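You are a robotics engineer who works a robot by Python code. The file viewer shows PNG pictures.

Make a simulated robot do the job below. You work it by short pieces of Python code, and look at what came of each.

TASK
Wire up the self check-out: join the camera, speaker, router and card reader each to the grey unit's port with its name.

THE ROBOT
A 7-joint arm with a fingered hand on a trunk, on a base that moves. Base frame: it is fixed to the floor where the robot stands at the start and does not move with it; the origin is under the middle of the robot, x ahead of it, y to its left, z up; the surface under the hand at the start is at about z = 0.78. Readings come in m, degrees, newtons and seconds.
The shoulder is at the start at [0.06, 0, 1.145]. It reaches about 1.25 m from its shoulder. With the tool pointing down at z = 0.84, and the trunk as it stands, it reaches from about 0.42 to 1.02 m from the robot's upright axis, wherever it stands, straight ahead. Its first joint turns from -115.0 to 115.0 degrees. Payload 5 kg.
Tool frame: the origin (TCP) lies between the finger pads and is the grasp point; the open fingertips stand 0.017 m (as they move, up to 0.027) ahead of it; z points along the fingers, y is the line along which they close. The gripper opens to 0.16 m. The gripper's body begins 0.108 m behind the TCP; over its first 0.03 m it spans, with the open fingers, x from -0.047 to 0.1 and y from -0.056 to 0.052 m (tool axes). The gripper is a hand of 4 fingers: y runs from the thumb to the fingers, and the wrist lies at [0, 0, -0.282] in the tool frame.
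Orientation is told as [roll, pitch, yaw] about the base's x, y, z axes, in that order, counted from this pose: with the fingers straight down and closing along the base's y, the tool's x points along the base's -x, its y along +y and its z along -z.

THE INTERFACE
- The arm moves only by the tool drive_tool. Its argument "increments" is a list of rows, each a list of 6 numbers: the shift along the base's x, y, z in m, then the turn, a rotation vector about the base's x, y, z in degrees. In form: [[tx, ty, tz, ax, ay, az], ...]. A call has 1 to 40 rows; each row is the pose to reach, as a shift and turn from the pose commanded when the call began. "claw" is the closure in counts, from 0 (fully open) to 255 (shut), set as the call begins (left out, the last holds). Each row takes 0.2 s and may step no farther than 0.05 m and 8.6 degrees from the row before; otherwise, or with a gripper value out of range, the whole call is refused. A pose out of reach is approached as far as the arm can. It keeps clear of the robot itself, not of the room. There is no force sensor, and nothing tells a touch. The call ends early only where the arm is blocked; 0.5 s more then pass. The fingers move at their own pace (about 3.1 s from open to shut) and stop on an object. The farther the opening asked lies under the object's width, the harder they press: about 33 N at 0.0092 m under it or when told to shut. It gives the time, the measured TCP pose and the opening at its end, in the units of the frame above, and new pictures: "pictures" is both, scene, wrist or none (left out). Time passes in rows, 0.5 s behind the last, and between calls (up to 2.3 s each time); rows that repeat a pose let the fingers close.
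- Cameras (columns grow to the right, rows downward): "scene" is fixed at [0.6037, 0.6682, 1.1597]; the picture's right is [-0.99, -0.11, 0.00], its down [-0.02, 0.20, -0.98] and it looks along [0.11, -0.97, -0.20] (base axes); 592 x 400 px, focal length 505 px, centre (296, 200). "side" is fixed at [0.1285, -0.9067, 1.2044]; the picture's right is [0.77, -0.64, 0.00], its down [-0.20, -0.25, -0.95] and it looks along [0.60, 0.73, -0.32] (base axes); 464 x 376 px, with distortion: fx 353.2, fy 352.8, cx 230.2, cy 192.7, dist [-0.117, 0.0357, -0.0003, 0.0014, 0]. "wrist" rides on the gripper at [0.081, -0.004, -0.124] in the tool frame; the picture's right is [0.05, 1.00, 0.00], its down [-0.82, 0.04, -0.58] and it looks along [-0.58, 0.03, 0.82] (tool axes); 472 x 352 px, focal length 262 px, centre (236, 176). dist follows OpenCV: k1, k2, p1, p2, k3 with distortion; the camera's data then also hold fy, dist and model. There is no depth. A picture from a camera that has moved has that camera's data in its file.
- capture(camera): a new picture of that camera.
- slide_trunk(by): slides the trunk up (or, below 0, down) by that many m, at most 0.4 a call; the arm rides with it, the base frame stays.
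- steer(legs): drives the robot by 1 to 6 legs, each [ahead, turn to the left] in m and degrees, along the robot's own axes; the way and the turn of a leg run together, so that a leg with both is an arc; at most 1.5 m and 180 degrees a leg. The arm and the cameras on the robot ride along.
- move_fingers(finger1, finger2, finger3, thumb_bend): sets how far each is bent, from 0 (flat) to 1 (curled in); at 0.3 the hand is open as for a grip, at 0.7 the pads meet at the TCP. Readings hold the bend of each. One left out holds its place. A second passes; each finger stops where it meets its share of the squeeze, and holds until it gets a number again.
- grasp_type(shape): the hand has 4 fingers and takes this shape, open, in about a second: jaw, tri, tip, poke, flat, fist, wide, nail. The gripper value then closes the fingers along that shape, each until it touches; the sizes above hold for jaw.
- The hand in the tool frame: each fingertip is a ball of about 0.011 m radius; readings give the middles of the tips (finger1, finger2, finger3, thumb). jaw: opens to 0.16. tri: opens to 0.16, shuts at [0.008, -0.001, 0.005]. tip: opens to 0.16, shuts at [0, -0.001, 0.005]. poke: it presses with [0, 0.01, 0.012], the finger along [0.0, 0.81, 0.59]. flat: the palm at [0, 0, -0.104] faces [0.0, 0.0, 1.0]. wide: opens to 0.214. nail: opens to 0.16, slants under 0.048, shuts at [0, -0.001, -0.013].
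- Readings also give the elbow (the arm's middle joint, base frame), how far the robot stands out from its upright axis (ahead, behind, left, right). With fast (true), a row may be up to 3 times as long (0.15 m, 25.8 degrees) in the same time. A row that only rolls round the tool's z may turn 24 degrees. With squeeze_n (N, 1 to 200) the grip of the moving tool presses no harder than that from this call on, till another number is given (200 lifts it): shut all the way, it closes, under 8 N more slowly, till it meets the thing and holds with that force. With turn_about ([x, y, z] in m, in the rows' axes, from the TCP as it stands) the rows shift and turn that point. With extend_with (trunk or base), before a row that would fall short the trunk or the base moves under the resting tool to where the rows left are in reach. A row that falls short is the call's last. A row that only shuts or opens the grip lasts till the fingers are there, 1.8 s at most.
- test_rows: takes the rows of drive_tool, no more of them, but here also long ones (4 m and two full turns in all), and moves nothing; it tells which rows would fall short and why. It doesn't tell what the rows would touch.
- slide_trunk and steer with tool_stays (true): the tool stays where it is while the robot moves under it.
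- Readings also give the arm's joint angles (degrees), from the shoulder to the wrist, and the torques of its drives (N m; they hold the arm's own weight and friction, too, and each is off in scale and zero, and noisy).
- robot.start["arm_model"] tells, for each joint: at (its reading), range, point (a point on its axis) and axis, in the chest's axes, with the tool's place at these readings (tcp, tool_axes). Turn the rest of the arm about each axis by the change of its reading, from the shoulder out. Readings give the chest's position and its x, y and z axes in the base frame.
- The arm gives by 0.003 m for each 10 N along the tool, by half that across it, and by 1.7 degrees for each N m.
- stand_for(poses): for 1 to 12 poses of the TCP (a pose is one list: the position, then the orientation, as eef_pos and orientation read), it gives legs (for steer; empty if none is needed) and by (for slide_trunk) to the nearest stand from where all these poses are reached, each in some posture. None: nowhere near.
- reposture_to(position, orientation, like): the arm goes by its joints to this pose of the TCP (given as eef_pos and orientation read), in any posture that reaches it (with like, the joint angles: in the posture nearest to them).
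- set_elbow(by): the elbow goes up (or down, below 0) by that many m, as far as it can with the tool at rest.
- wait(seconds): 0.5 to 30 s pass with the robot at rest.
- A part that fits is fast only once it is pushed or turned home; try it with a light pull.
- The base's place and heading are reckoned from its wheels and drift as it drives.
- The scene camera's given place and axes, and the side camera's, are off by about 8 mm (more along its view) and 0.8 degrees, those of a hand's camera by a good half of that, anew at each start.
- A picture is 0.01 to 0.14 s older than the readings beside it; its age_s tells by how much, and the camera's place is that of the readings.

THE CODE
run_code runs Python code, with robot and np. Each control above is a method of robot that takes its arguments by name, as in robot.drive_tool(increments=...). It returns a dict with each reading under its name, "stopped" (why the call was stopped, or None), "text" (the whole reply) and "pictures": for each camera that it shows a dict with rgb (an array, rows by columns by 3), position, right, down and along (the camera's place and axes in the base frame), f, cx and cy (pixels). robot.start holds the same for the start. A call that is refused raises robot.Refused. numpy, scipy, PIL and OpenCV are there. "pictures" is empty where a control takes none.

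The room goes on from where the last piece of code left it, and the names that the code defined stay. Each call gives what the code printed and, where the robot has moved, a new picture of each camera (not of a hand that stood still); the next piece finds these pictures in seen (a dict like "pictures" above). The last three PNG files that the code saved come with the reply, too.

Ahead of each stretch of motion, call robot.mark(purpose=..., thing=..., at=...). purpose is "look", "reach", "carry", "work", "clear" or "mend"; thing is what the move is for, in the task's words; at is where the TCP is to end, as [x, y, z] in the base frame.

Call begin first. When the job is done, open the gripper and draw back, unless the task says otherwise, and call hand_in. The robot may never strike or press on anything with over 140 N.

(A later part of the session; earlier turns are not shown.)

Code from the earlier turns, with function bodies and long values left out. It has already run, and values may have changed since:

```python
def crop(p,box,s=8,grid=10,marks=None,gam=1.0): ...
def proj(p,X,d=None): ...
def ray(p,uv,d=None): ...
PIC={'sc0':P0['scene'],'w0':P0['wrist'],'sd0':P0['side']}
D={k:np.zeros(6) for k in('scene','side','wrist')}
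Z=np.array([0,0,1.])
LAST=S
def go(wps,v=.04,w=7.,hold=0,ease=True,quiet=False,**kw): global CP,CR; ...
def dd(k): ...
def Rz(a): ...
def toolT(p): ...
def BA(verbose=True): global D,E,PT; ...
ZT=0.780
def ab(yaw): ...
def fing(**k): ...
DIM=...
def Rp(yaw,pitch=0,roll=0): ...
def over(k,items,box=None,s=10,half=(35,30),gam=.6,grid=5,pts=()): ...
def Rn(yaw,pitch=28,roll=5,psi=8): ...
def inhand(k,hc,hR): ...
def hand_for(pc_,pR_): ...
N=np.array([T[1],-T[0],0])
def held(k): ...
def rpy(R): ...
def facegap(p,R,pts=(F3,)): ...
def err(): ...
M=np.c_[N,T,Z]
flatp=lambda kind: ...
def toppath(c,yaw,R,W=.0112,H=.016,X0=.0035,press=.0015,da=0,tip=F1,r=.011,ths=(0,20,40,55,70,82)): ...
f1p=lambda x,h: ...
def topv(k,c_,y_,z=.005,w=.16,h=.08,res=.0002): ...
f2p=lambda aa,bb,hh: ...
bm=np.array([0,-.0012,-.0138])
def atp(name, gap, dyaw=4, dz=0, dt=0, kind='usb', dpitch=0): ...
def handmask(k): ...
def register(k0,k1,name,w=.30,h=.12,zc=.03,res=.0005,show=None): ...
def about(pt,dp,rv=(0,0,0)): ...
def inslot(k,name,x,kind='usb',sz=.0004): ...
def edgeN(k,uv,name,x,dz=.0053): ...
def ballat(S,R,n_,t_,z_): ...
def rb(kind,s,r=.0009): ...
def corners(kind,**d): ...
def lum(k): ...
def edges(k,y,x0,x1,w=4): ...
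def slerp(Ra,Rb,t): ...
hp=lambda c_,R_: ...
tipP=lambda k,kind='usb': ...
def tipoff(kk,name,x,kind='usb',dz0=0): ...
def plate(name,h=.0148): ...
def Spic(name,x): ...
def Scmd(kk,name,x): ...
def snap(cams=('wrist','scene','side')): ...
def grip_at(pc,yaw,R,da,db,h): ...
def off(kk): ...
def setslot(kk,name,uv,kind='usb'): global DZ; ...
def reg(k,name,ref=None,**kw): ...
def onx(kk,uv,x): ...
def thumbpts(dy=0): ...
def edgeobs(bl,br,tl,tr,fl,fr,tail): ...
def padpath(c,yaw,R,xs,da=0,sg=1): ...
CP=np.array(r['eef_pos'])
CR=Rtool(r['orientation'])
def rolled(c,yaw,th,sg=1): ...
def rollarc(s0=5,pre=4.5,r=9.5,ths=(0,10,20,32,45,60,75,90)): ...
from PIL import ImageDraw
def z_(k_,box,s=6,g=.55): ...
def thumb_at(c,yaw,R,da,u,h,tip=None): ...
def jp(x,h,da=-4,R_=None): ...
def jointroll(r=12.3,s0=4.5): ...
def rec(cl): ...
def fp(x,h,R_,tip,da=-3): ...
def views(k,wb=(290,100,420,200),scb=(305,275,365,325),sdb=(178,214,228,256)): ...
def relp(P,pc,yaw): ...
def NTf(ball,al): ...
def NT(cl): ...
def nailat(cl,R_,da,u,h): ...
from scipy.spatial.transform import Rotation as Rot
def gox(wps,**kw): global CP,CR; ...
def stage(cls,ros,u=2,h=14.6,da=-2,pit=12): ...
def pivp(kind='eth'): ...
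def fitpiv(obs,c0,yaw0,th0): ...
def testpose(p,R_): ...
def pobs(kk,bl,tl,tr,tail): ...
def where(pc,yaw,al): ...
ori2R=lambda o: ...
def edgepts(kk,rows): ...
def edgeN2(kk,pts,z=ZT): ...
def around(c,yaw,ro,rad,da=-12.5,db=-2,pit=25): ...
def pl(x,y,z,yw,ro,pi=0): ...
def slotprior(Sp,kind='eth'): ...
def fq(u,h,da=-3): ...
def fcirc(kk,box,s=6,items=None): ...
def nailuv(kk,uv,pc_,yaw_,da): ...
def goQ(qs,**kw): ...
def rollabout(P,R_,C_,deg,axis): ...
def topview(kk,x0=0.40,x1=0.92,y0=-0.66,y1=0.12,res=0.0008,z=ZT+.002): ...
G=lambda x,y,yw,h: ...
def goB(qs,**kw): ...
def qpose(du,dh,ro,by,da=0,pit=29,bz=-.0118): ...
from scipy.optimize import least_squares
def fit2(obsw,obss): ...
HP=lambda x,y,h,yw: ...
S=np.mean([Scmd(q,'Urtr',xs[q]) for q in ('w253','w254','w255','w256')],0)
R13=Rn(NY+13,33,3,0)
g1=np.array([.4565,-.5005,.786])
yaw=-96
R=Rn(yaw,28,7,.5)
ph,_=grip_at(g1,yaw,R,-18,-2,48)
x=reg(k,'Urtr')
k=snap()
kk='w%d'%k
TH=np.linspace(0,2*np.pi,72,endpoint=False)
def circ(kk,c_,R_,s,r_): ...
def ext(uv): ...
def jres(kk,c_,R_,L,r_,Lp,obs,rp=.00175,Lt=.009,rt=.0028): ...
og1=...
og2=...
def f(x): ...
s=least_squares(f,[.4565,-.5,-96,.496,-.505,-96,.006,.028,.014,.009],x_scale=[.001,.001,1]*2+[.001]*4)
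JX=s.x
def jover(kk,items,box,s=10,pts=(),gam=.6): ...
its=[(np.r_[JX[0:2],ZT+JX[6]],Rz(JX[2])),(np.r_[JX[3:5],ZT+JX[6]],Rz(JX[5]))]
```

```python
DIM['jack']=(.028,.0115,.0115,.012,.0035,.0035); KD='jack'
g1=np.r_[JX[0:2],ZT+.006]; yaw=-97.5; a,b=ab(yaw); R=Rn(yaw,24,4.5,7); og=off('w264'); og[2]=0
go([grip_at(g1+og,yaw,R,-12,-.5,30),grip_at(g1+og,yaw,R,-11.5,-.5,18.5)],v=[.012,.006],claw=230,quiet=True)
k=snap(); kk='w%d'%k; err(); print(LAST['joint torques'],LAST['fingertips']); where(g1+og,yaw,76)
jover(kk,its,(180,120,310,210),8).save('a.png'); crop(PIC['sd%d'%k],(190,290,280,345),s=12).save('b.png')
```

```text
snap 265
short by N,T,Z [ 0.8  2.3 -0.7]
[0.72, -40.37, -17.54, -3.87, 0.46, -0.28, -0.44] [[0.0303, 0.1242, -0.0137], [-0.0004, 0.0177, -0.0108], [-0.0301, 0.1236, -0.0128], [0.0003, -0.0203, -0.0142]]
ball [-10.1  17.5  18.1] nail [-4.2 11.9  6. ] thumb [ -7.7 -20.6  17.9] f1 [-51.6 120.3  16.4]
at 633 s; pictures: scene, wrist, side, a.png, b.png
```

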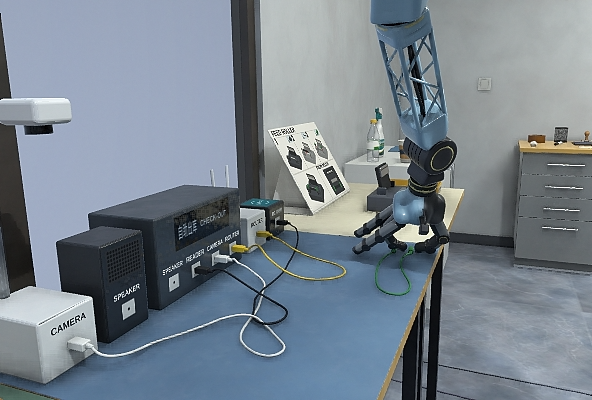

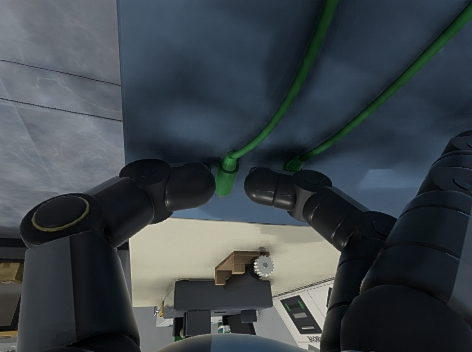

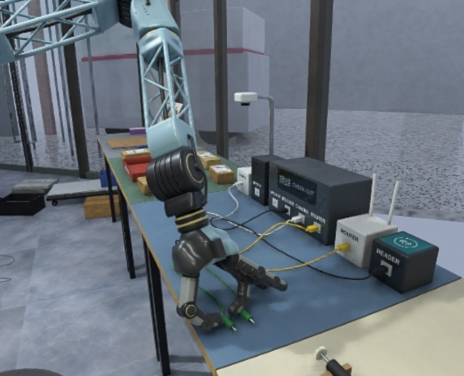

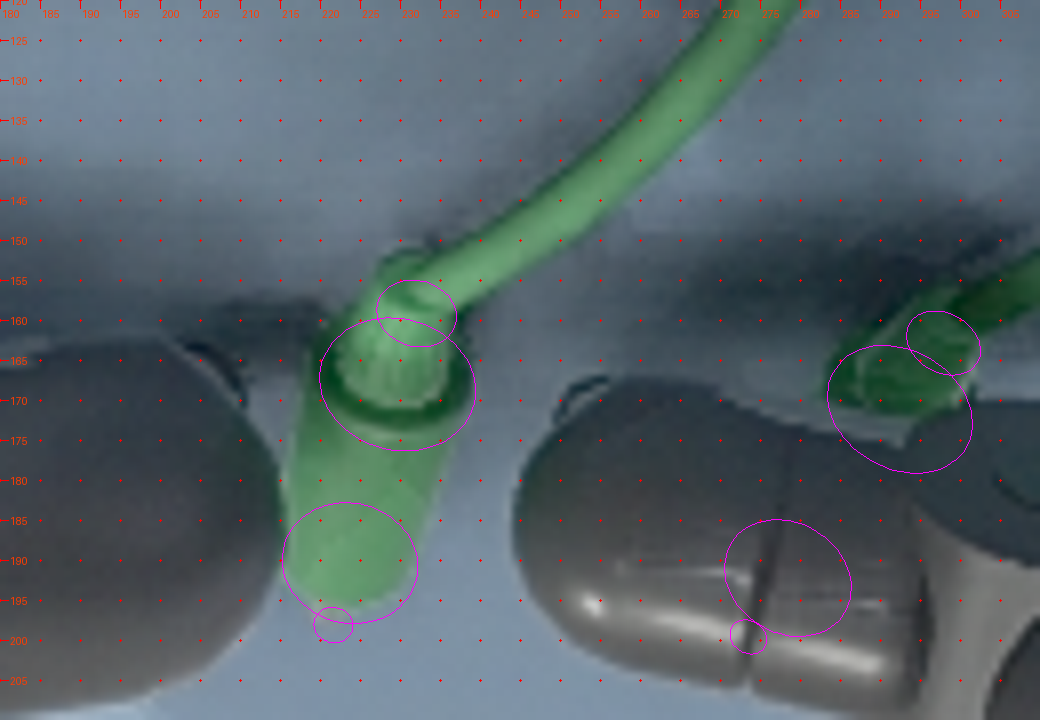

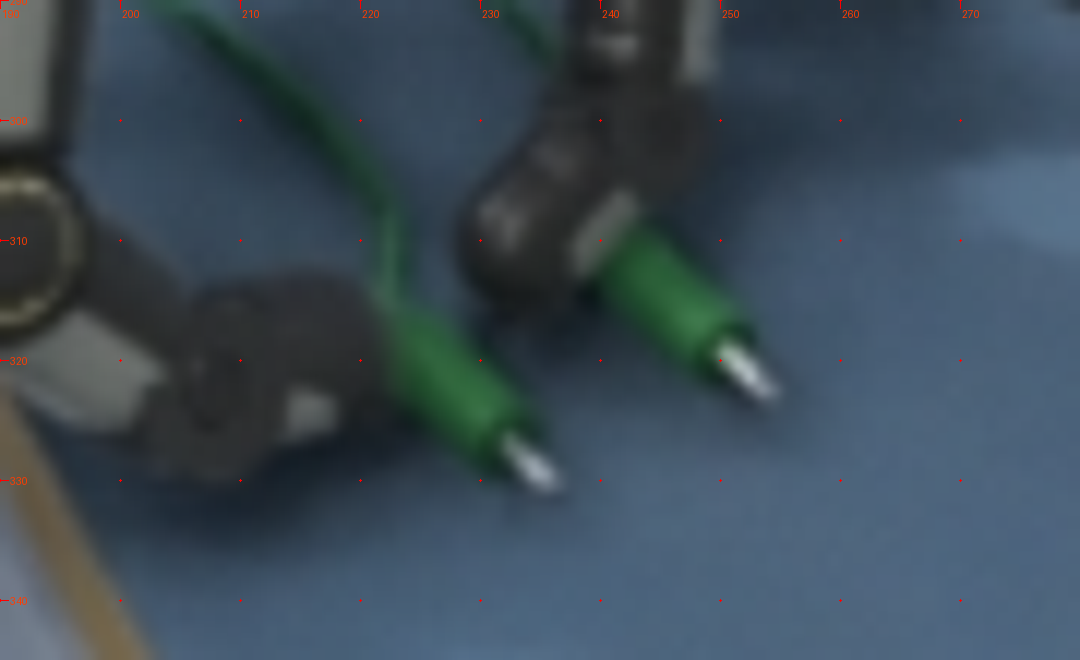

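```python
gox([(CP-Z*.0018-b*.0006,CR)])
gox([(CP,CR)],claw=255,squeeze_n=6); print(LAST['fingertips'])
k=snap(('wrist',)); crop(PIC['w%d'%k],(185,135,275,205),s=8,grid=5,gam=.6).save('c.png')
go([(CP+Z*.018,CR)],v=.007,ease=False,quiet=True)
k=snap(); kk='w%d'%k; print(LAST['fingertips'])
crop(PIC[kk],(185,135,275,205),s=11,grid=5,gam=.6).save('a.png'); crop(PIC['sd%d'%k],(190,280,280,340),s=12).save('b.png')
```

```text
633.1 None err [ 0.1 -1.7  1.1] [-0.0004, 0.0177, -0.0108] [0.0003, -0.0203, -0.0142] 0.016
634.3 None err [ 0.2 -1.7  0.8] [-0.0007, 0.0117, -0.0115] [-0.0002, -0.0161, -0.0137] 0.0051
[[0.0297, 0.1191, -0.0096], [-0.0007, 0.0117, -0.0115], [-0.0295, 0.1179, -0.0094], [-0.0002, -0.0161, -0.0137]]
snap 266
snap 267
[[0.0302, 0.0976, 0.0037], [-0.0007, 0.0117, -0.0115], [-0.0303, 0.0966, 0.0032], [-0.0002, -0.0161, -0.0137]]
at 635 s; pictures: scene, wrist, side, c.png, a.png, b.png
```

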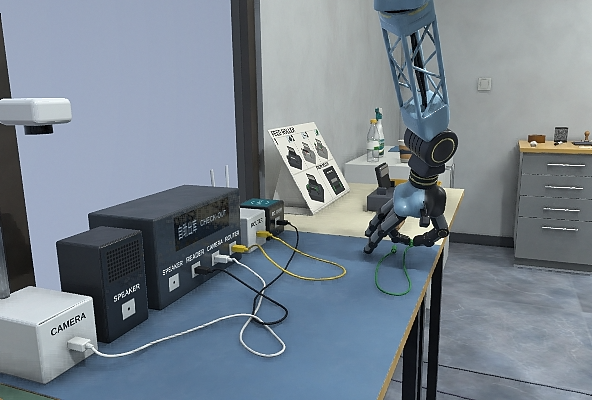

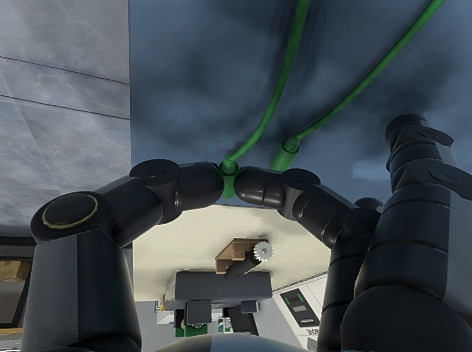

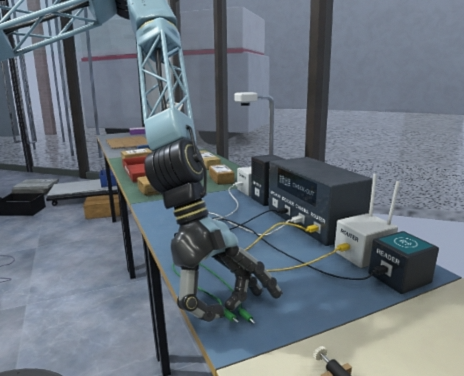

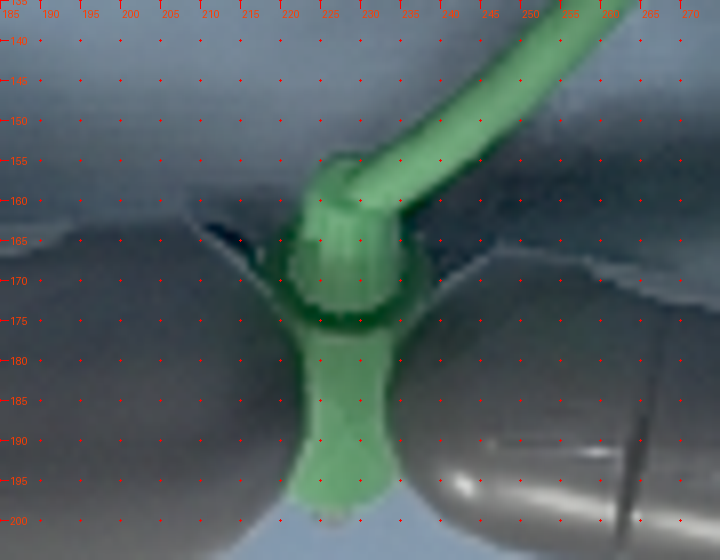

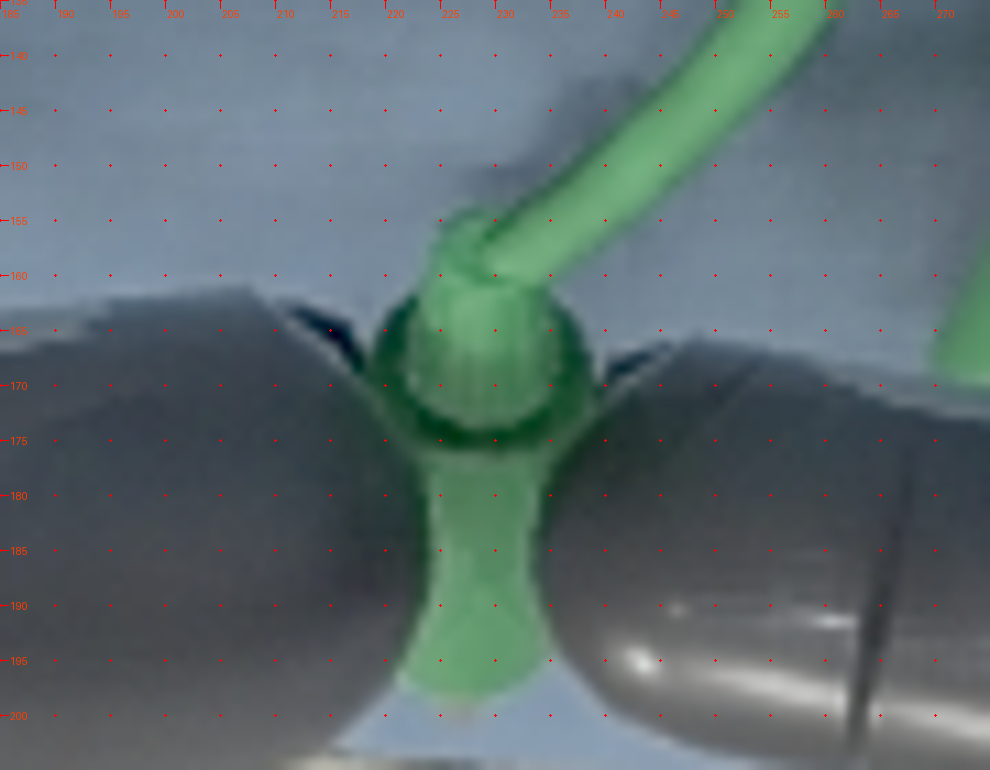

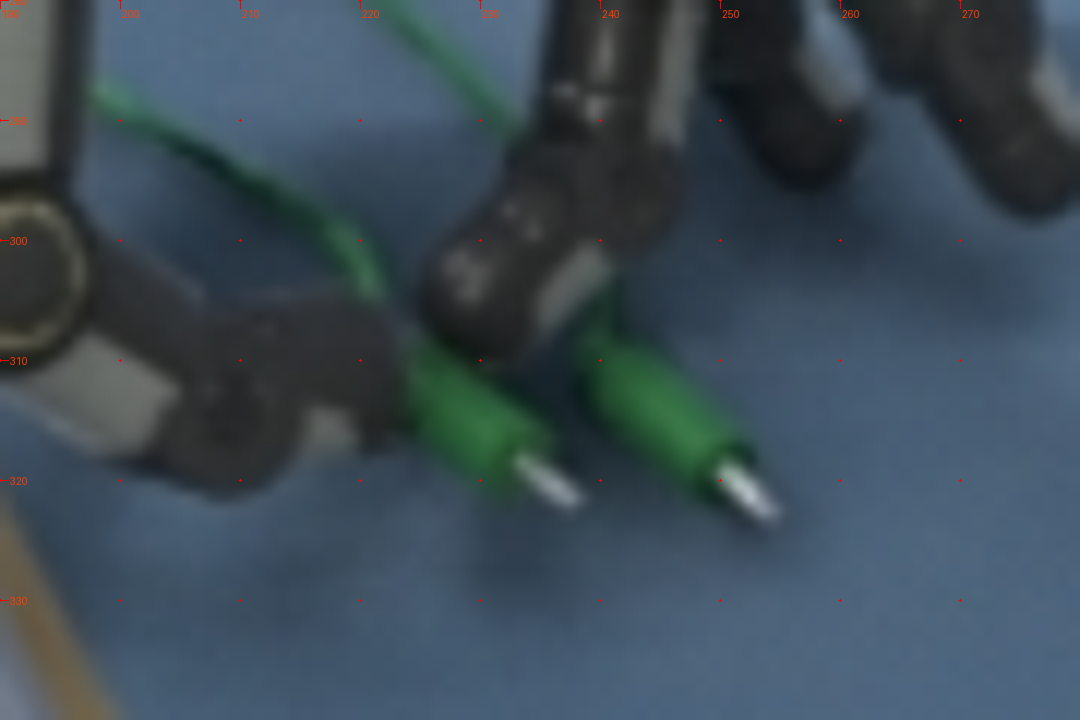

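```python
robot.mark(purpose='carry',thing="green plug to the grey unit's SPEAKER port",at=[float(x) for x in PT['Uspk']-N*.035])
go([(CP+Z*.012,CR)],v=.006,ease=False,quiet=True,squeeze_n=15)
fing(finger1=0,finger3=0)
k=snap(); kk='w%d'%k
crop(PIC[kk],(200,145,260,205),s=16,grid=5,gam=.6).save('a.png'); crop(PIC['sd%d'%k],(205,285,265,330),s=16).save('b.png')
```

```text
637.4 0.12 [0.1, 0.74, 0.1, 0.6] [[0.0305, 0.1161, -0.0083], [-0.0002, 0.0109, -0.011], [-0.0304, 0.1157, -0.008], [0.0, -0.0156, -0.0127]] [0.457, -0.4934, 0.8132] [4.9, -24.2, -92.8]
snap 268
at 637 s; pictures: scene, wrist, side, a.png, b.png
```

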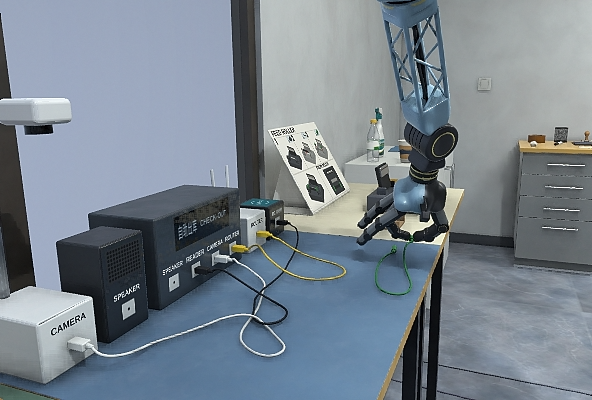

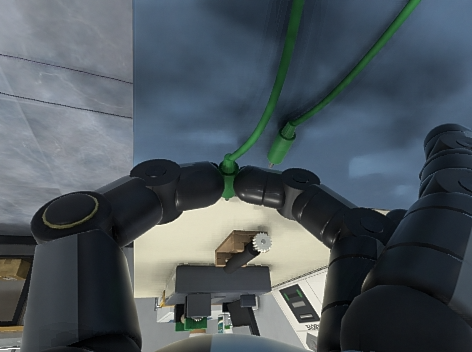

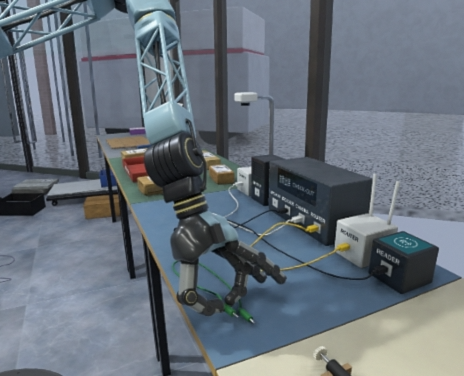

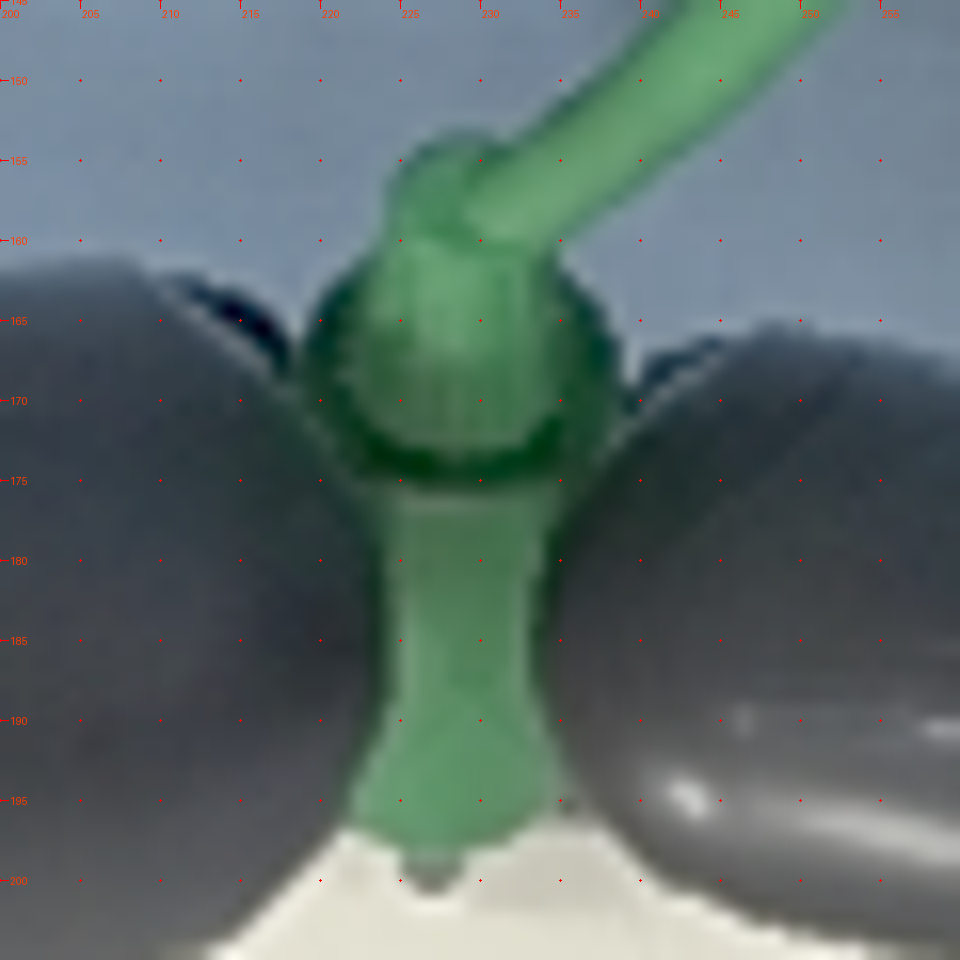

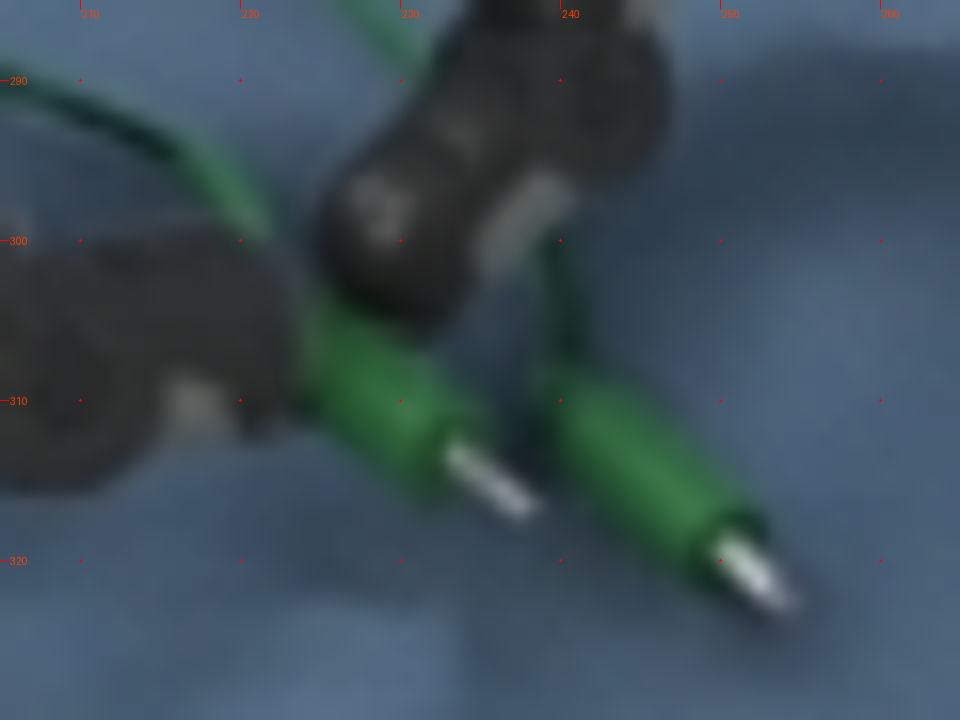

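```python
def fitJ(kk,obs,c0,yaw0,pit0=0,extra=None,sdep=.0015,Lp=None,quiet=False):
    L,Dm,_,Lp0=DIM['jack'][:4]; al=toolT(PIC[kk])[0]@np.array([-.58,.03,.82])
    def f(x):
        R_=Rp(x[3],x[4],0); e=list(np.array(jres(kk,x[:3],R_,L,Dm/2,x[5],obs,Lt=.010))/.35)
        e+=[((x[:3]-c0)@al)/sdep,(x[5]-(Lp or Lp0))/(.0001 if Lp else .002)]
        if extra: e+=list(extra(x[:3],R_,x[5]))
        return e
    s=least_squares(f,np.r_[c0,yaw0,pit0,Lp0],x_scale=[.001]*3+[1,1,.001])
    sd=np.sqrt(np.diag(np.linalg.pinv(s.jac.T@s.jac)))
    if not quiet: print(s.x.round(4),'sd',(sd*[1e3,1e3,1e3,1,1,1e3]).round(1),np.round(s.fun,1))
    return s.x[:3],Rp(s.x[3],s.x[4],0),s.x[5]
Rt,pt=toolT(PIC['w268']); Bm=pt+Rt@bm; a,b=ab(-91); c0=Bm+a*.0115+b*.001-Z*.011
ob=dict(rear=dict(l=218.7,r=238.9,b=176.0),front=dict(x=227.5,b=198.4),pin=dict(x=227,b=201.1),tail=dict(x=228.9,t=153.2))
hc,hR,Lp=fitJ('w268',ob,c0,-91)
HC,HR=inhand('w268',hc,hR); print(HC,Rot.from_matrix(HR).as_euler('zyx',degrees=True),relp(Bm,hc,-91)-np.array([0,0,(hc[2]-ZT)*1000]))
jover('w268',[(hc,hR)],(200,145,260,205),14).save('a.png'); jover('sd268',[(hc,hR),its[1]],(205,285,265,330),16).save('b.png')
```

```text
[  0.4576  -0.5004   0.8145 -90.9242  -0.5861   0.0122] sd [0.1 1.1 0.6 0.3 0.7 0.9] [-0.2 -0.8  0.1 -0.   0.   0.3 -0.   0.7 -0.  -0.1  0.1]
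[-0.0056 -0.0013  0.001 ] [-178.1125  -23.6113 -175.2031] [-11.2     -0.7     11.1105]
at 637 s; pictures: a.png, b.png
```

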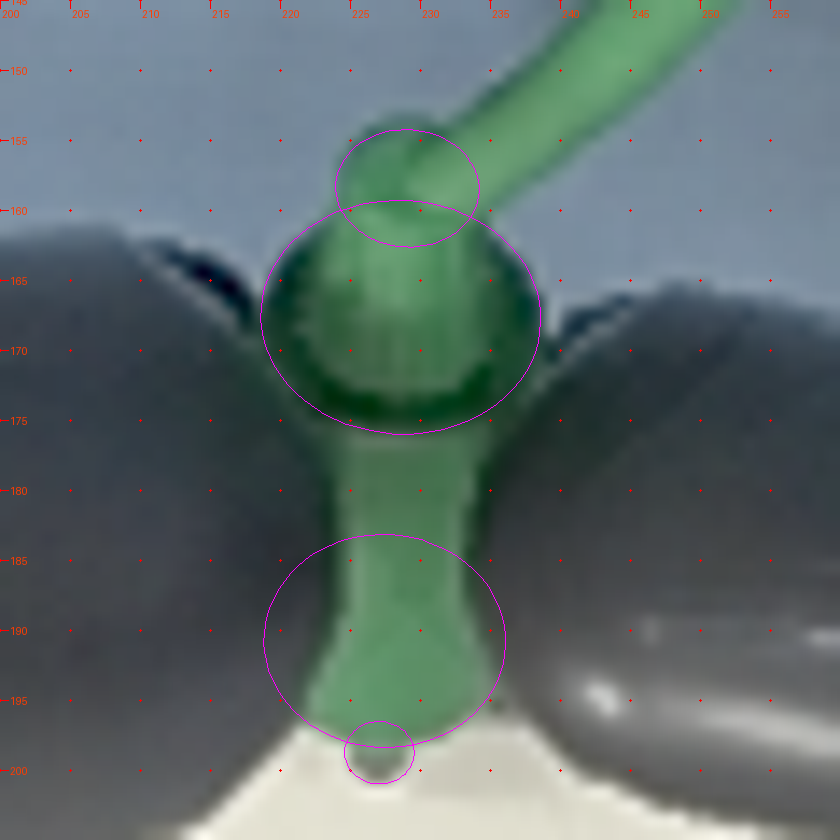

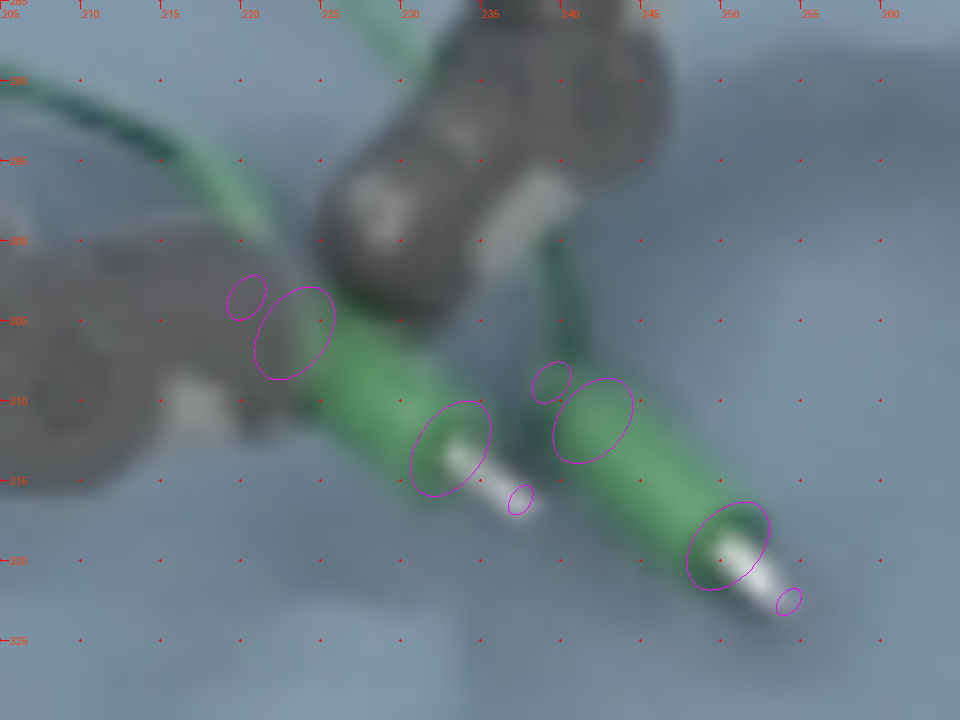

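```python
DIM['jack']=(.028,.0115,.0115,.0128,.0035,.0035)
HP=lambda x,y,h,yw: hand_for(np.array([x,y,ZT+h*1e-3]),Rz(yw))
go([HP(.50,-.43,95,-78),HP(.60,-.33,120,-50),HP(.72,-.23,110,-22)],v=.035,w=7,quiet=True)
k=snap(); kk='w%d'%k; topview('sd%d'%k).save('b.png'); crop(PIC[kk],(200,145,260,205),s=10,grid=5,gam=.6).save('a.png')
testpose(*atp('Uspk',.045,dyaw=5,kind='jack'))
```

```text
snap 269
every row is in reach
fingertips at the last pose, as now bent (base frame): [[0.854, -0.035, 0.824], [0.86, -0.146, 0.829], [0.907, -0.048, 0.848], [0.853, -0.174, 0.828]]
at 641 s; pictures: scene, wrist, side, b.png, a.png
```

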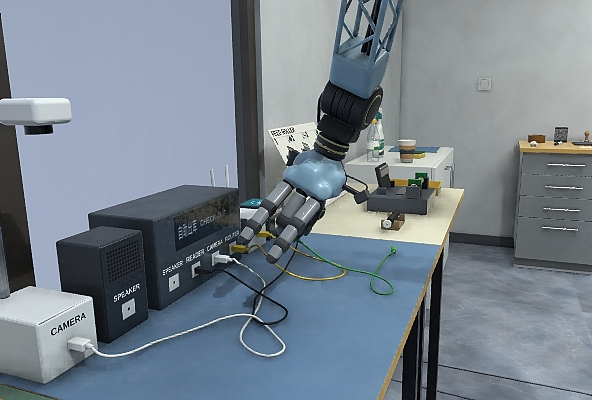

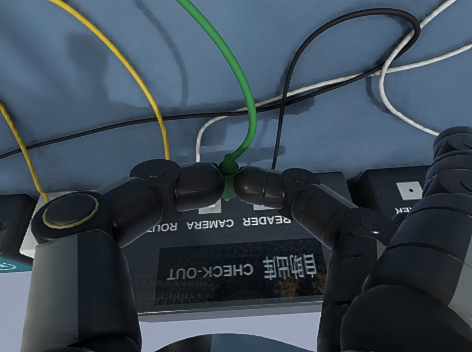

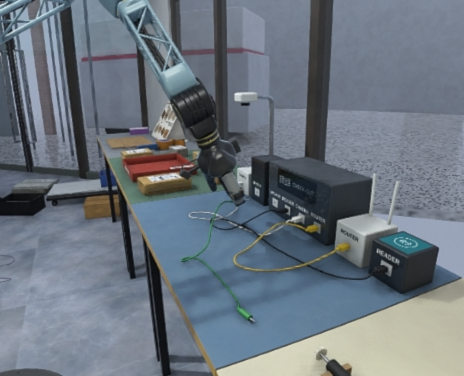

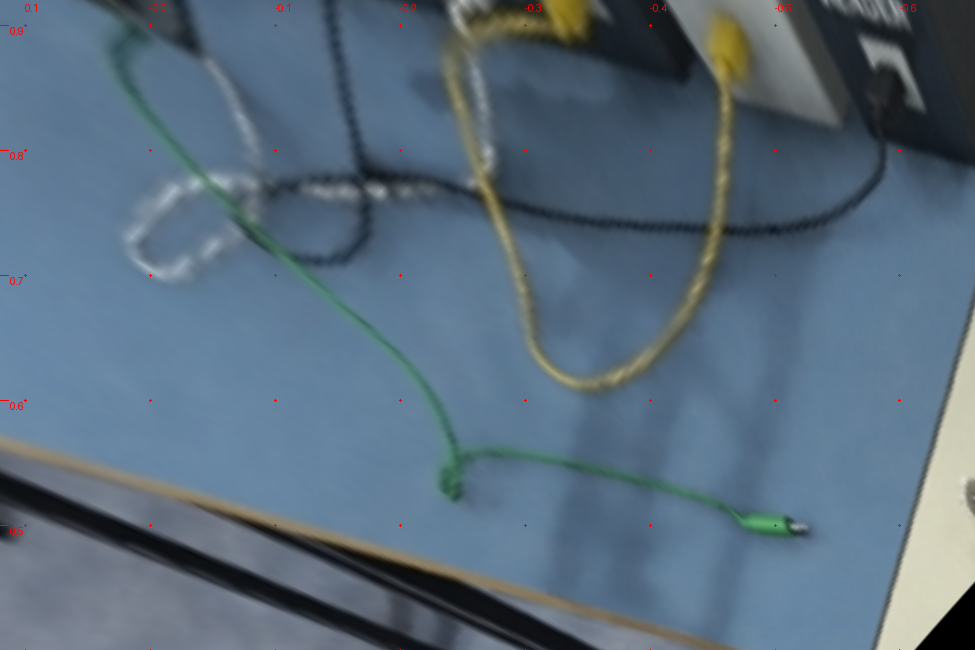

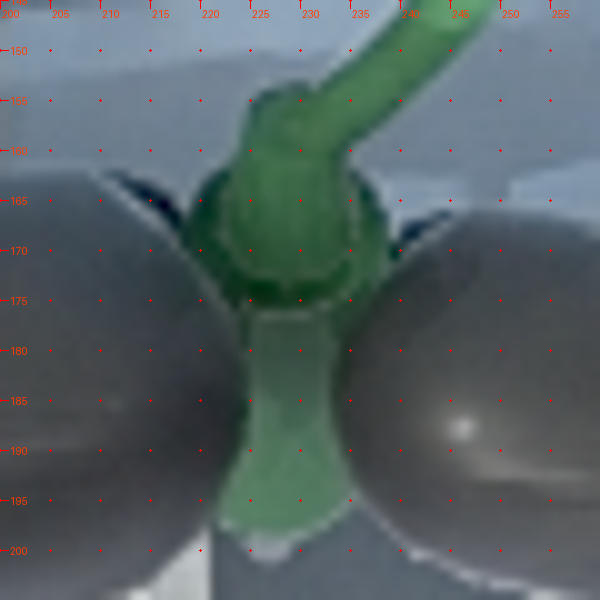

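```python
go([HP(.80,-.165,75,-12),atp('Uspk',.062,dyaw=5,kind='jack',dz=.004),atp('Uspk',.045,dyaw=5,kind='jack')],v=[.03,.025,.012],w=7,quiet=True)
k=snap(); kk='w%d'%k; err(); topview('sd%d'%k).save('b.png'); crop(PIC[kk],(195,145,265,235),s=11,grid=5,gam=.7).save('a.png'); print(LAST['joint angles'])
```

```text
snap 270
short by N,T,Z [ 0.8  2.4 -0.3]
[-13.3, 67.3, -37.6, 93.1, -83.4, -31.7, 16.7]
at 644 s; pictures: scene, wrist, side, b.png, a.png
```

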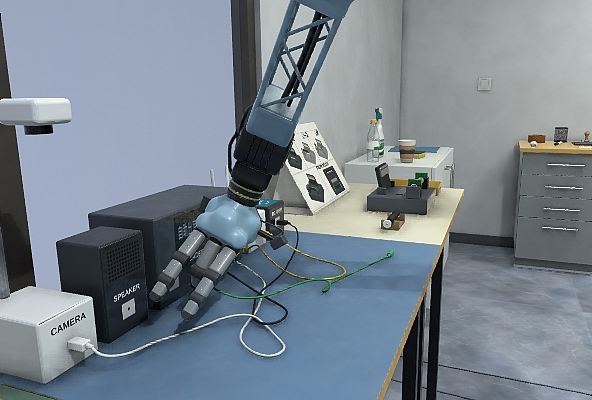

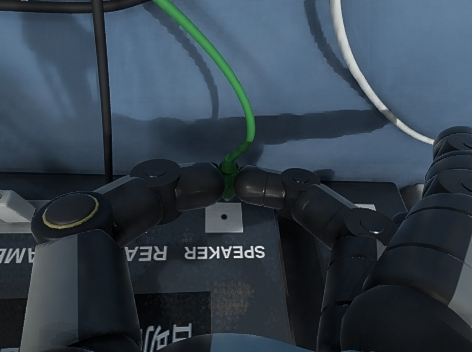

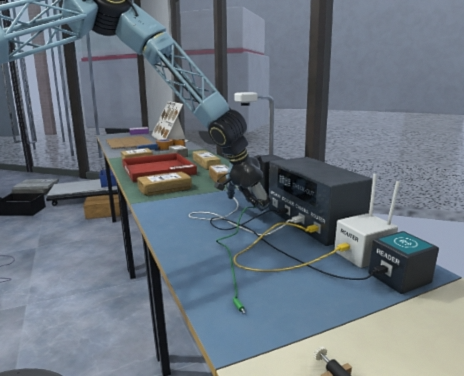

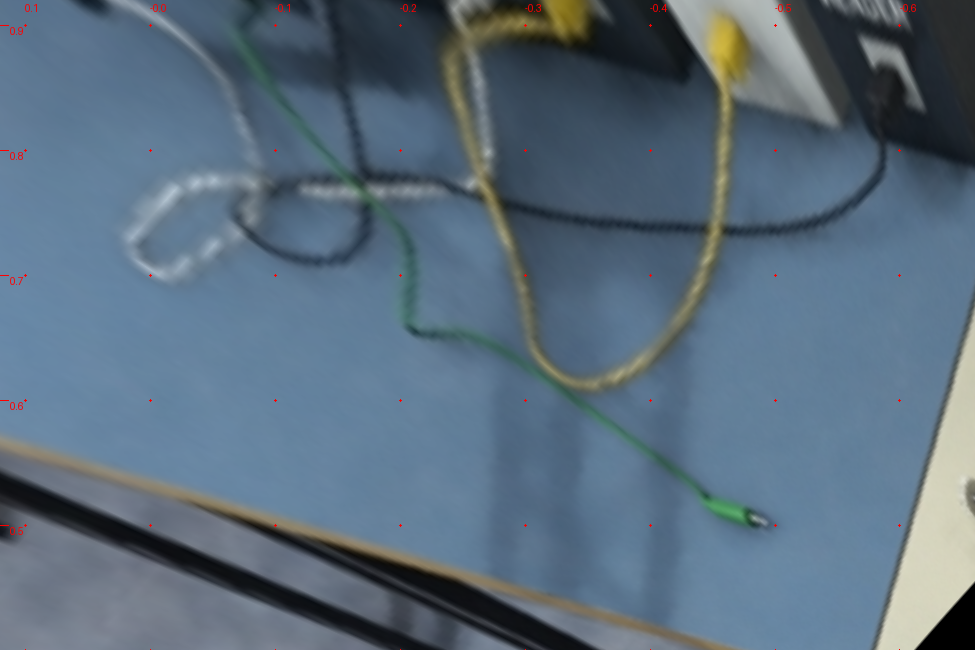

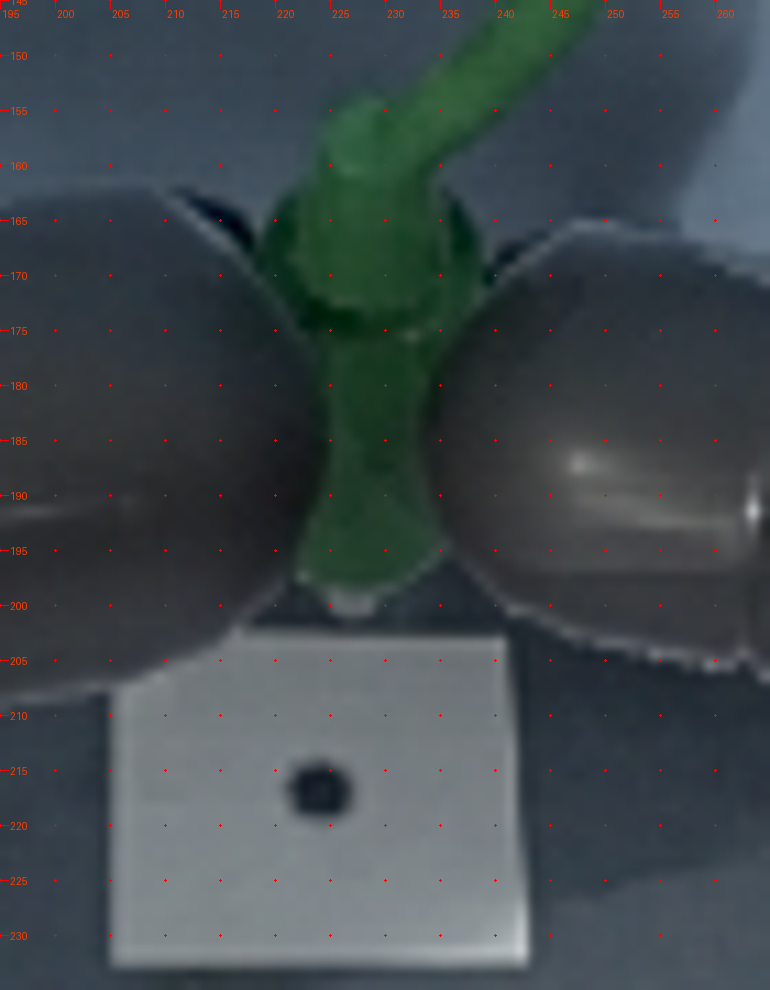

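```python
def blob(kk,u,v,rad=6):
    g=PIC[kk]['rgb'].astype(float).mean(2); u0,v0=int(u),int(v); w=g[v0-rad:v0+rad+1,u0-rad:u0+rad+1]
    bg=np.median(np.r_[w[0],w[-1],w[:,0],w[:,-1]]); d=np.clip((bg-w)/(bg-w.min()),0,1); d[d<.15]=0
    Y,X=np.mgrid[v0-rad:v0+rad+1,u0-rad:u0+rad+1]; return (d*(X+.5)).sum()/d.sum(),(d*(Y+.5)).sum()/d.sum()
uv=blob('w270',224,217); print(uv)
REF='w270'; e=setslot('w270','Uspk',uv,'jack'); x=reg(270,'Uspk'); tipoff('w270','Uspk',x,'jack')
for q in [(205,232.8),(243,233),(241,202.8)]:
    c_,v=ray(PIC['w270'],q,D['wrist']);X=c_+v*((PT['Uspk']-c_)@N)/(v@N); print(((X-PT['Uspk'])@M*1000).round(1))
print(Rot.from_matrix(M.T@held('w270')[1]).as_euler('zyx',degrees=True))
tp=tipP('w270','jack')
go([about(tp,(-e[0]-5.5,-e[1]+.2,-e[2]))],v=.012,quiet=True)
k=snap(); kk='w%d'%k; x=reg(k,'Uspk'); tipoff(kk,'Uspk',x,'jack'); err(); print(facegap(CP,CR))
S_=Spic('Uspk',x); jover(kk,[held(kk)],(205,160,255,225),15,pts=[S_],gam=.7).save('a.png')
```

```text
(np.float64(224.1242601083785), np.float64(216.8929137140475))
tip - slot N,T,Z mm [-33.2  -1.2   0.4] slot - model [ 1.5 -0.2]
face shift T,Z,N mm, roll,yaw [0. 0. 0. 0. 0.] corr 1.0 32192
tip - slot N,T,Z [-33.2  -1.2   0.4]
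[ -0.  -13.9  13.2]
[-0.  16.3 13.4]
[  0.   16.3 -13.1]
[ 4.9478 -0.3572 -0.355 ]
snap 271
face shift T,Z,N mm, roll,yaw [ 0.45 -0.46  0.84 -0.19 -0.9 ] corr 0.9 23154
tip - slot N,T,Z [-5.6  0.4 -0.5]
short by N,T,Z [-0.3  2.2  0.4]
[0.026]
at 645 s; pictures: scene, wrist, side, a.png
```

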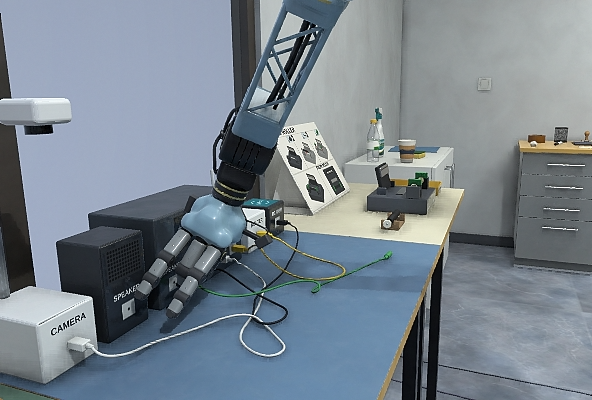

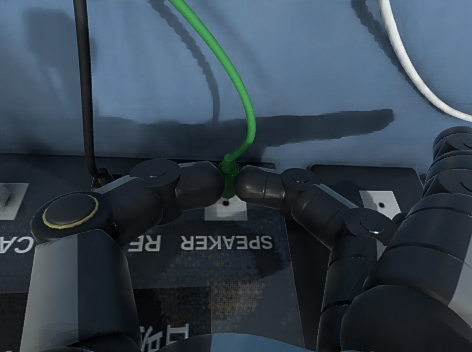

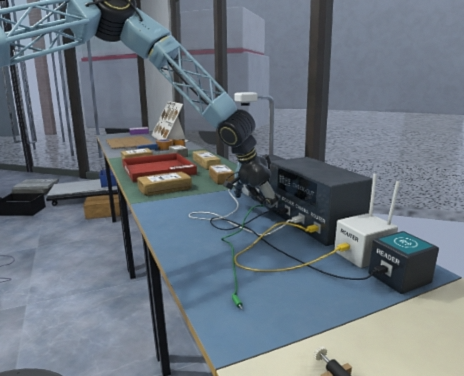

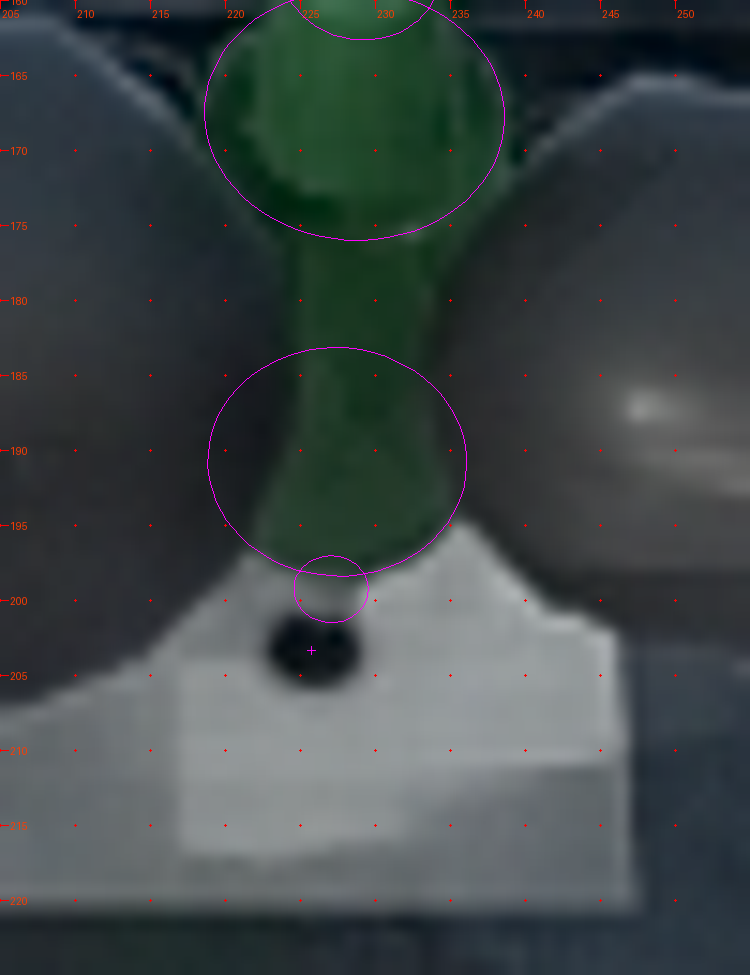

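```python
robot.mark(purpose='work',thing="green plug into the grey unit's SPEAKER port",at=[float(x) for x in CP+N*.018])
tp=tipP(kk,'jack')
go([about(tp,(4,-.3,.6)),about(tp,(9.5,-.2,.6))],v=.004,ease=False,quiet=True)
k=snap(); kk='w%d'%k; x=reg(k,'Uspk'); tipoff(kk,'Uspk',x,'jack'); err(); print(facegap(CP,CR),LAST['joint torques'])
S_=Spic('Uspk',x); jover(kk,[held(kk)],(205,145,255,220),14,pts=[S_],gam=.6).save('a.png')
```

```text
snap 272
face shift T,Z,N mm, roll,yaw [ 0.25 -0.88  0.35  0.   -0.32] corr 0.86 21100
tip - slot N,T,Z [ 1.8 -0.4 -0.1]
short by N,T,Z [2.7 2.3 0.5]
[0.016] [0.21, -50.74, -17.6, -11.77, 1.03, 0.2, -0.49]
at 646 s; pictures: scene, wrist, side, a.png
```

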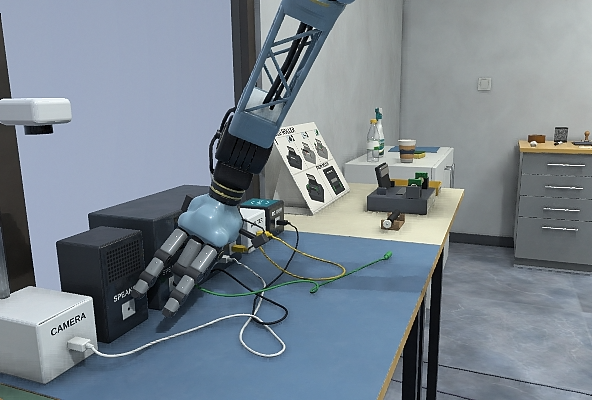

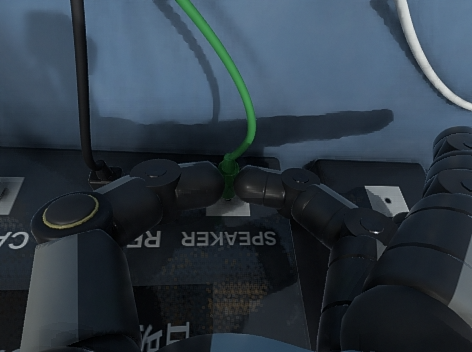

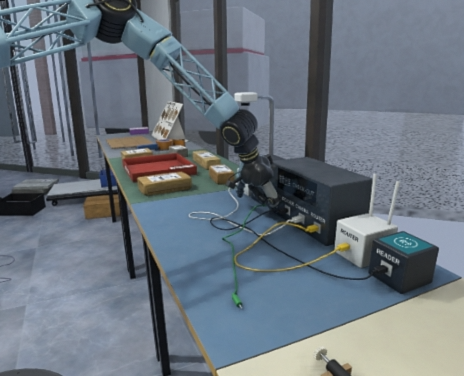

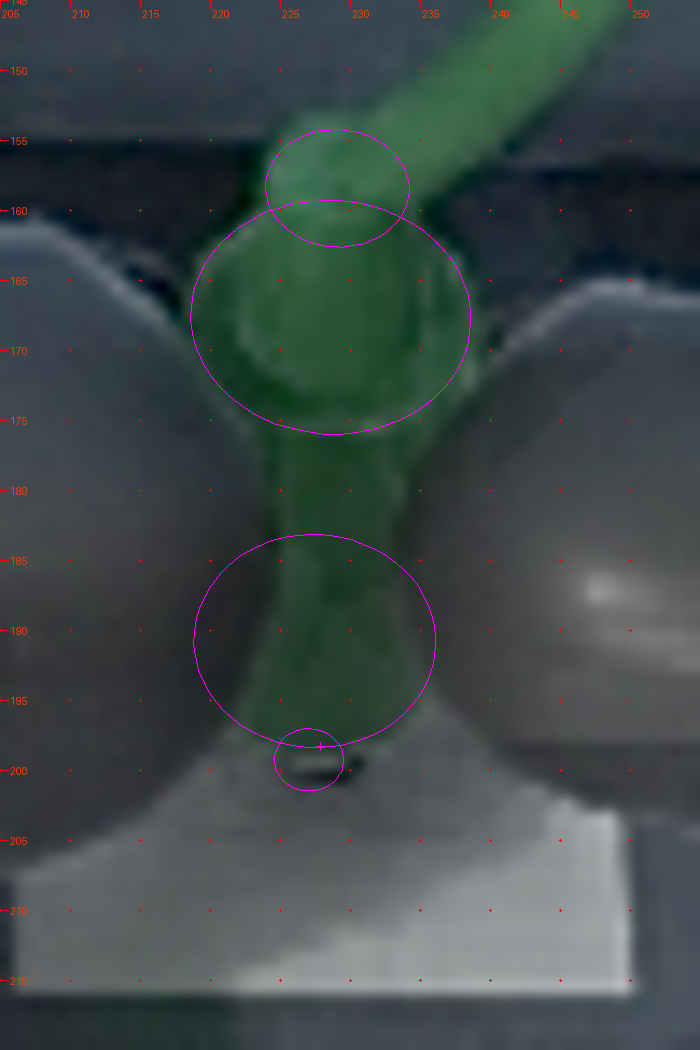

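```python
tp=tipP(kk,'jack')
go([about(tp,(6.2,.6,0))],v=.007,ease=False,quiet=True)
k=snap(); kk='w%d'%k; x=reg(k,'Uspk'); tipoff(kk,'Uspk',x,'jack'); err(); print(facegap(CP,CR),LAST['joint torques'],facegap(np.array(LAST['eef_pos']),ori2R(LAST['orientation']),(np.array(LAST['fingertips'][2]),)))
S_=Spic('Uspk',x); jover(kk,[held(kk)],(205,145,255,220),14,pts=[S_],gam=.6).save('a.png'); crop(PIC['sc%d'%k],(110,255,230,340),s=9).save('b.png')
```

```text
snap 273
face shift T,Z,N mm, roll,yaw [ 0.06 -0.65  0.27  0.   -0.01] corr 0.83 18879
tip - slot N,T,Z [8.6 0.3 0.3]
short by N,T,Z [ 2.6  2.4 -0.2]
[0.01] [1.23, -51.08, -18.75, -11.65, 0.99, 0.36, -0.39] [0.011]
at 647 s; pictures: scene, wrist, side, a.png, b.png
```

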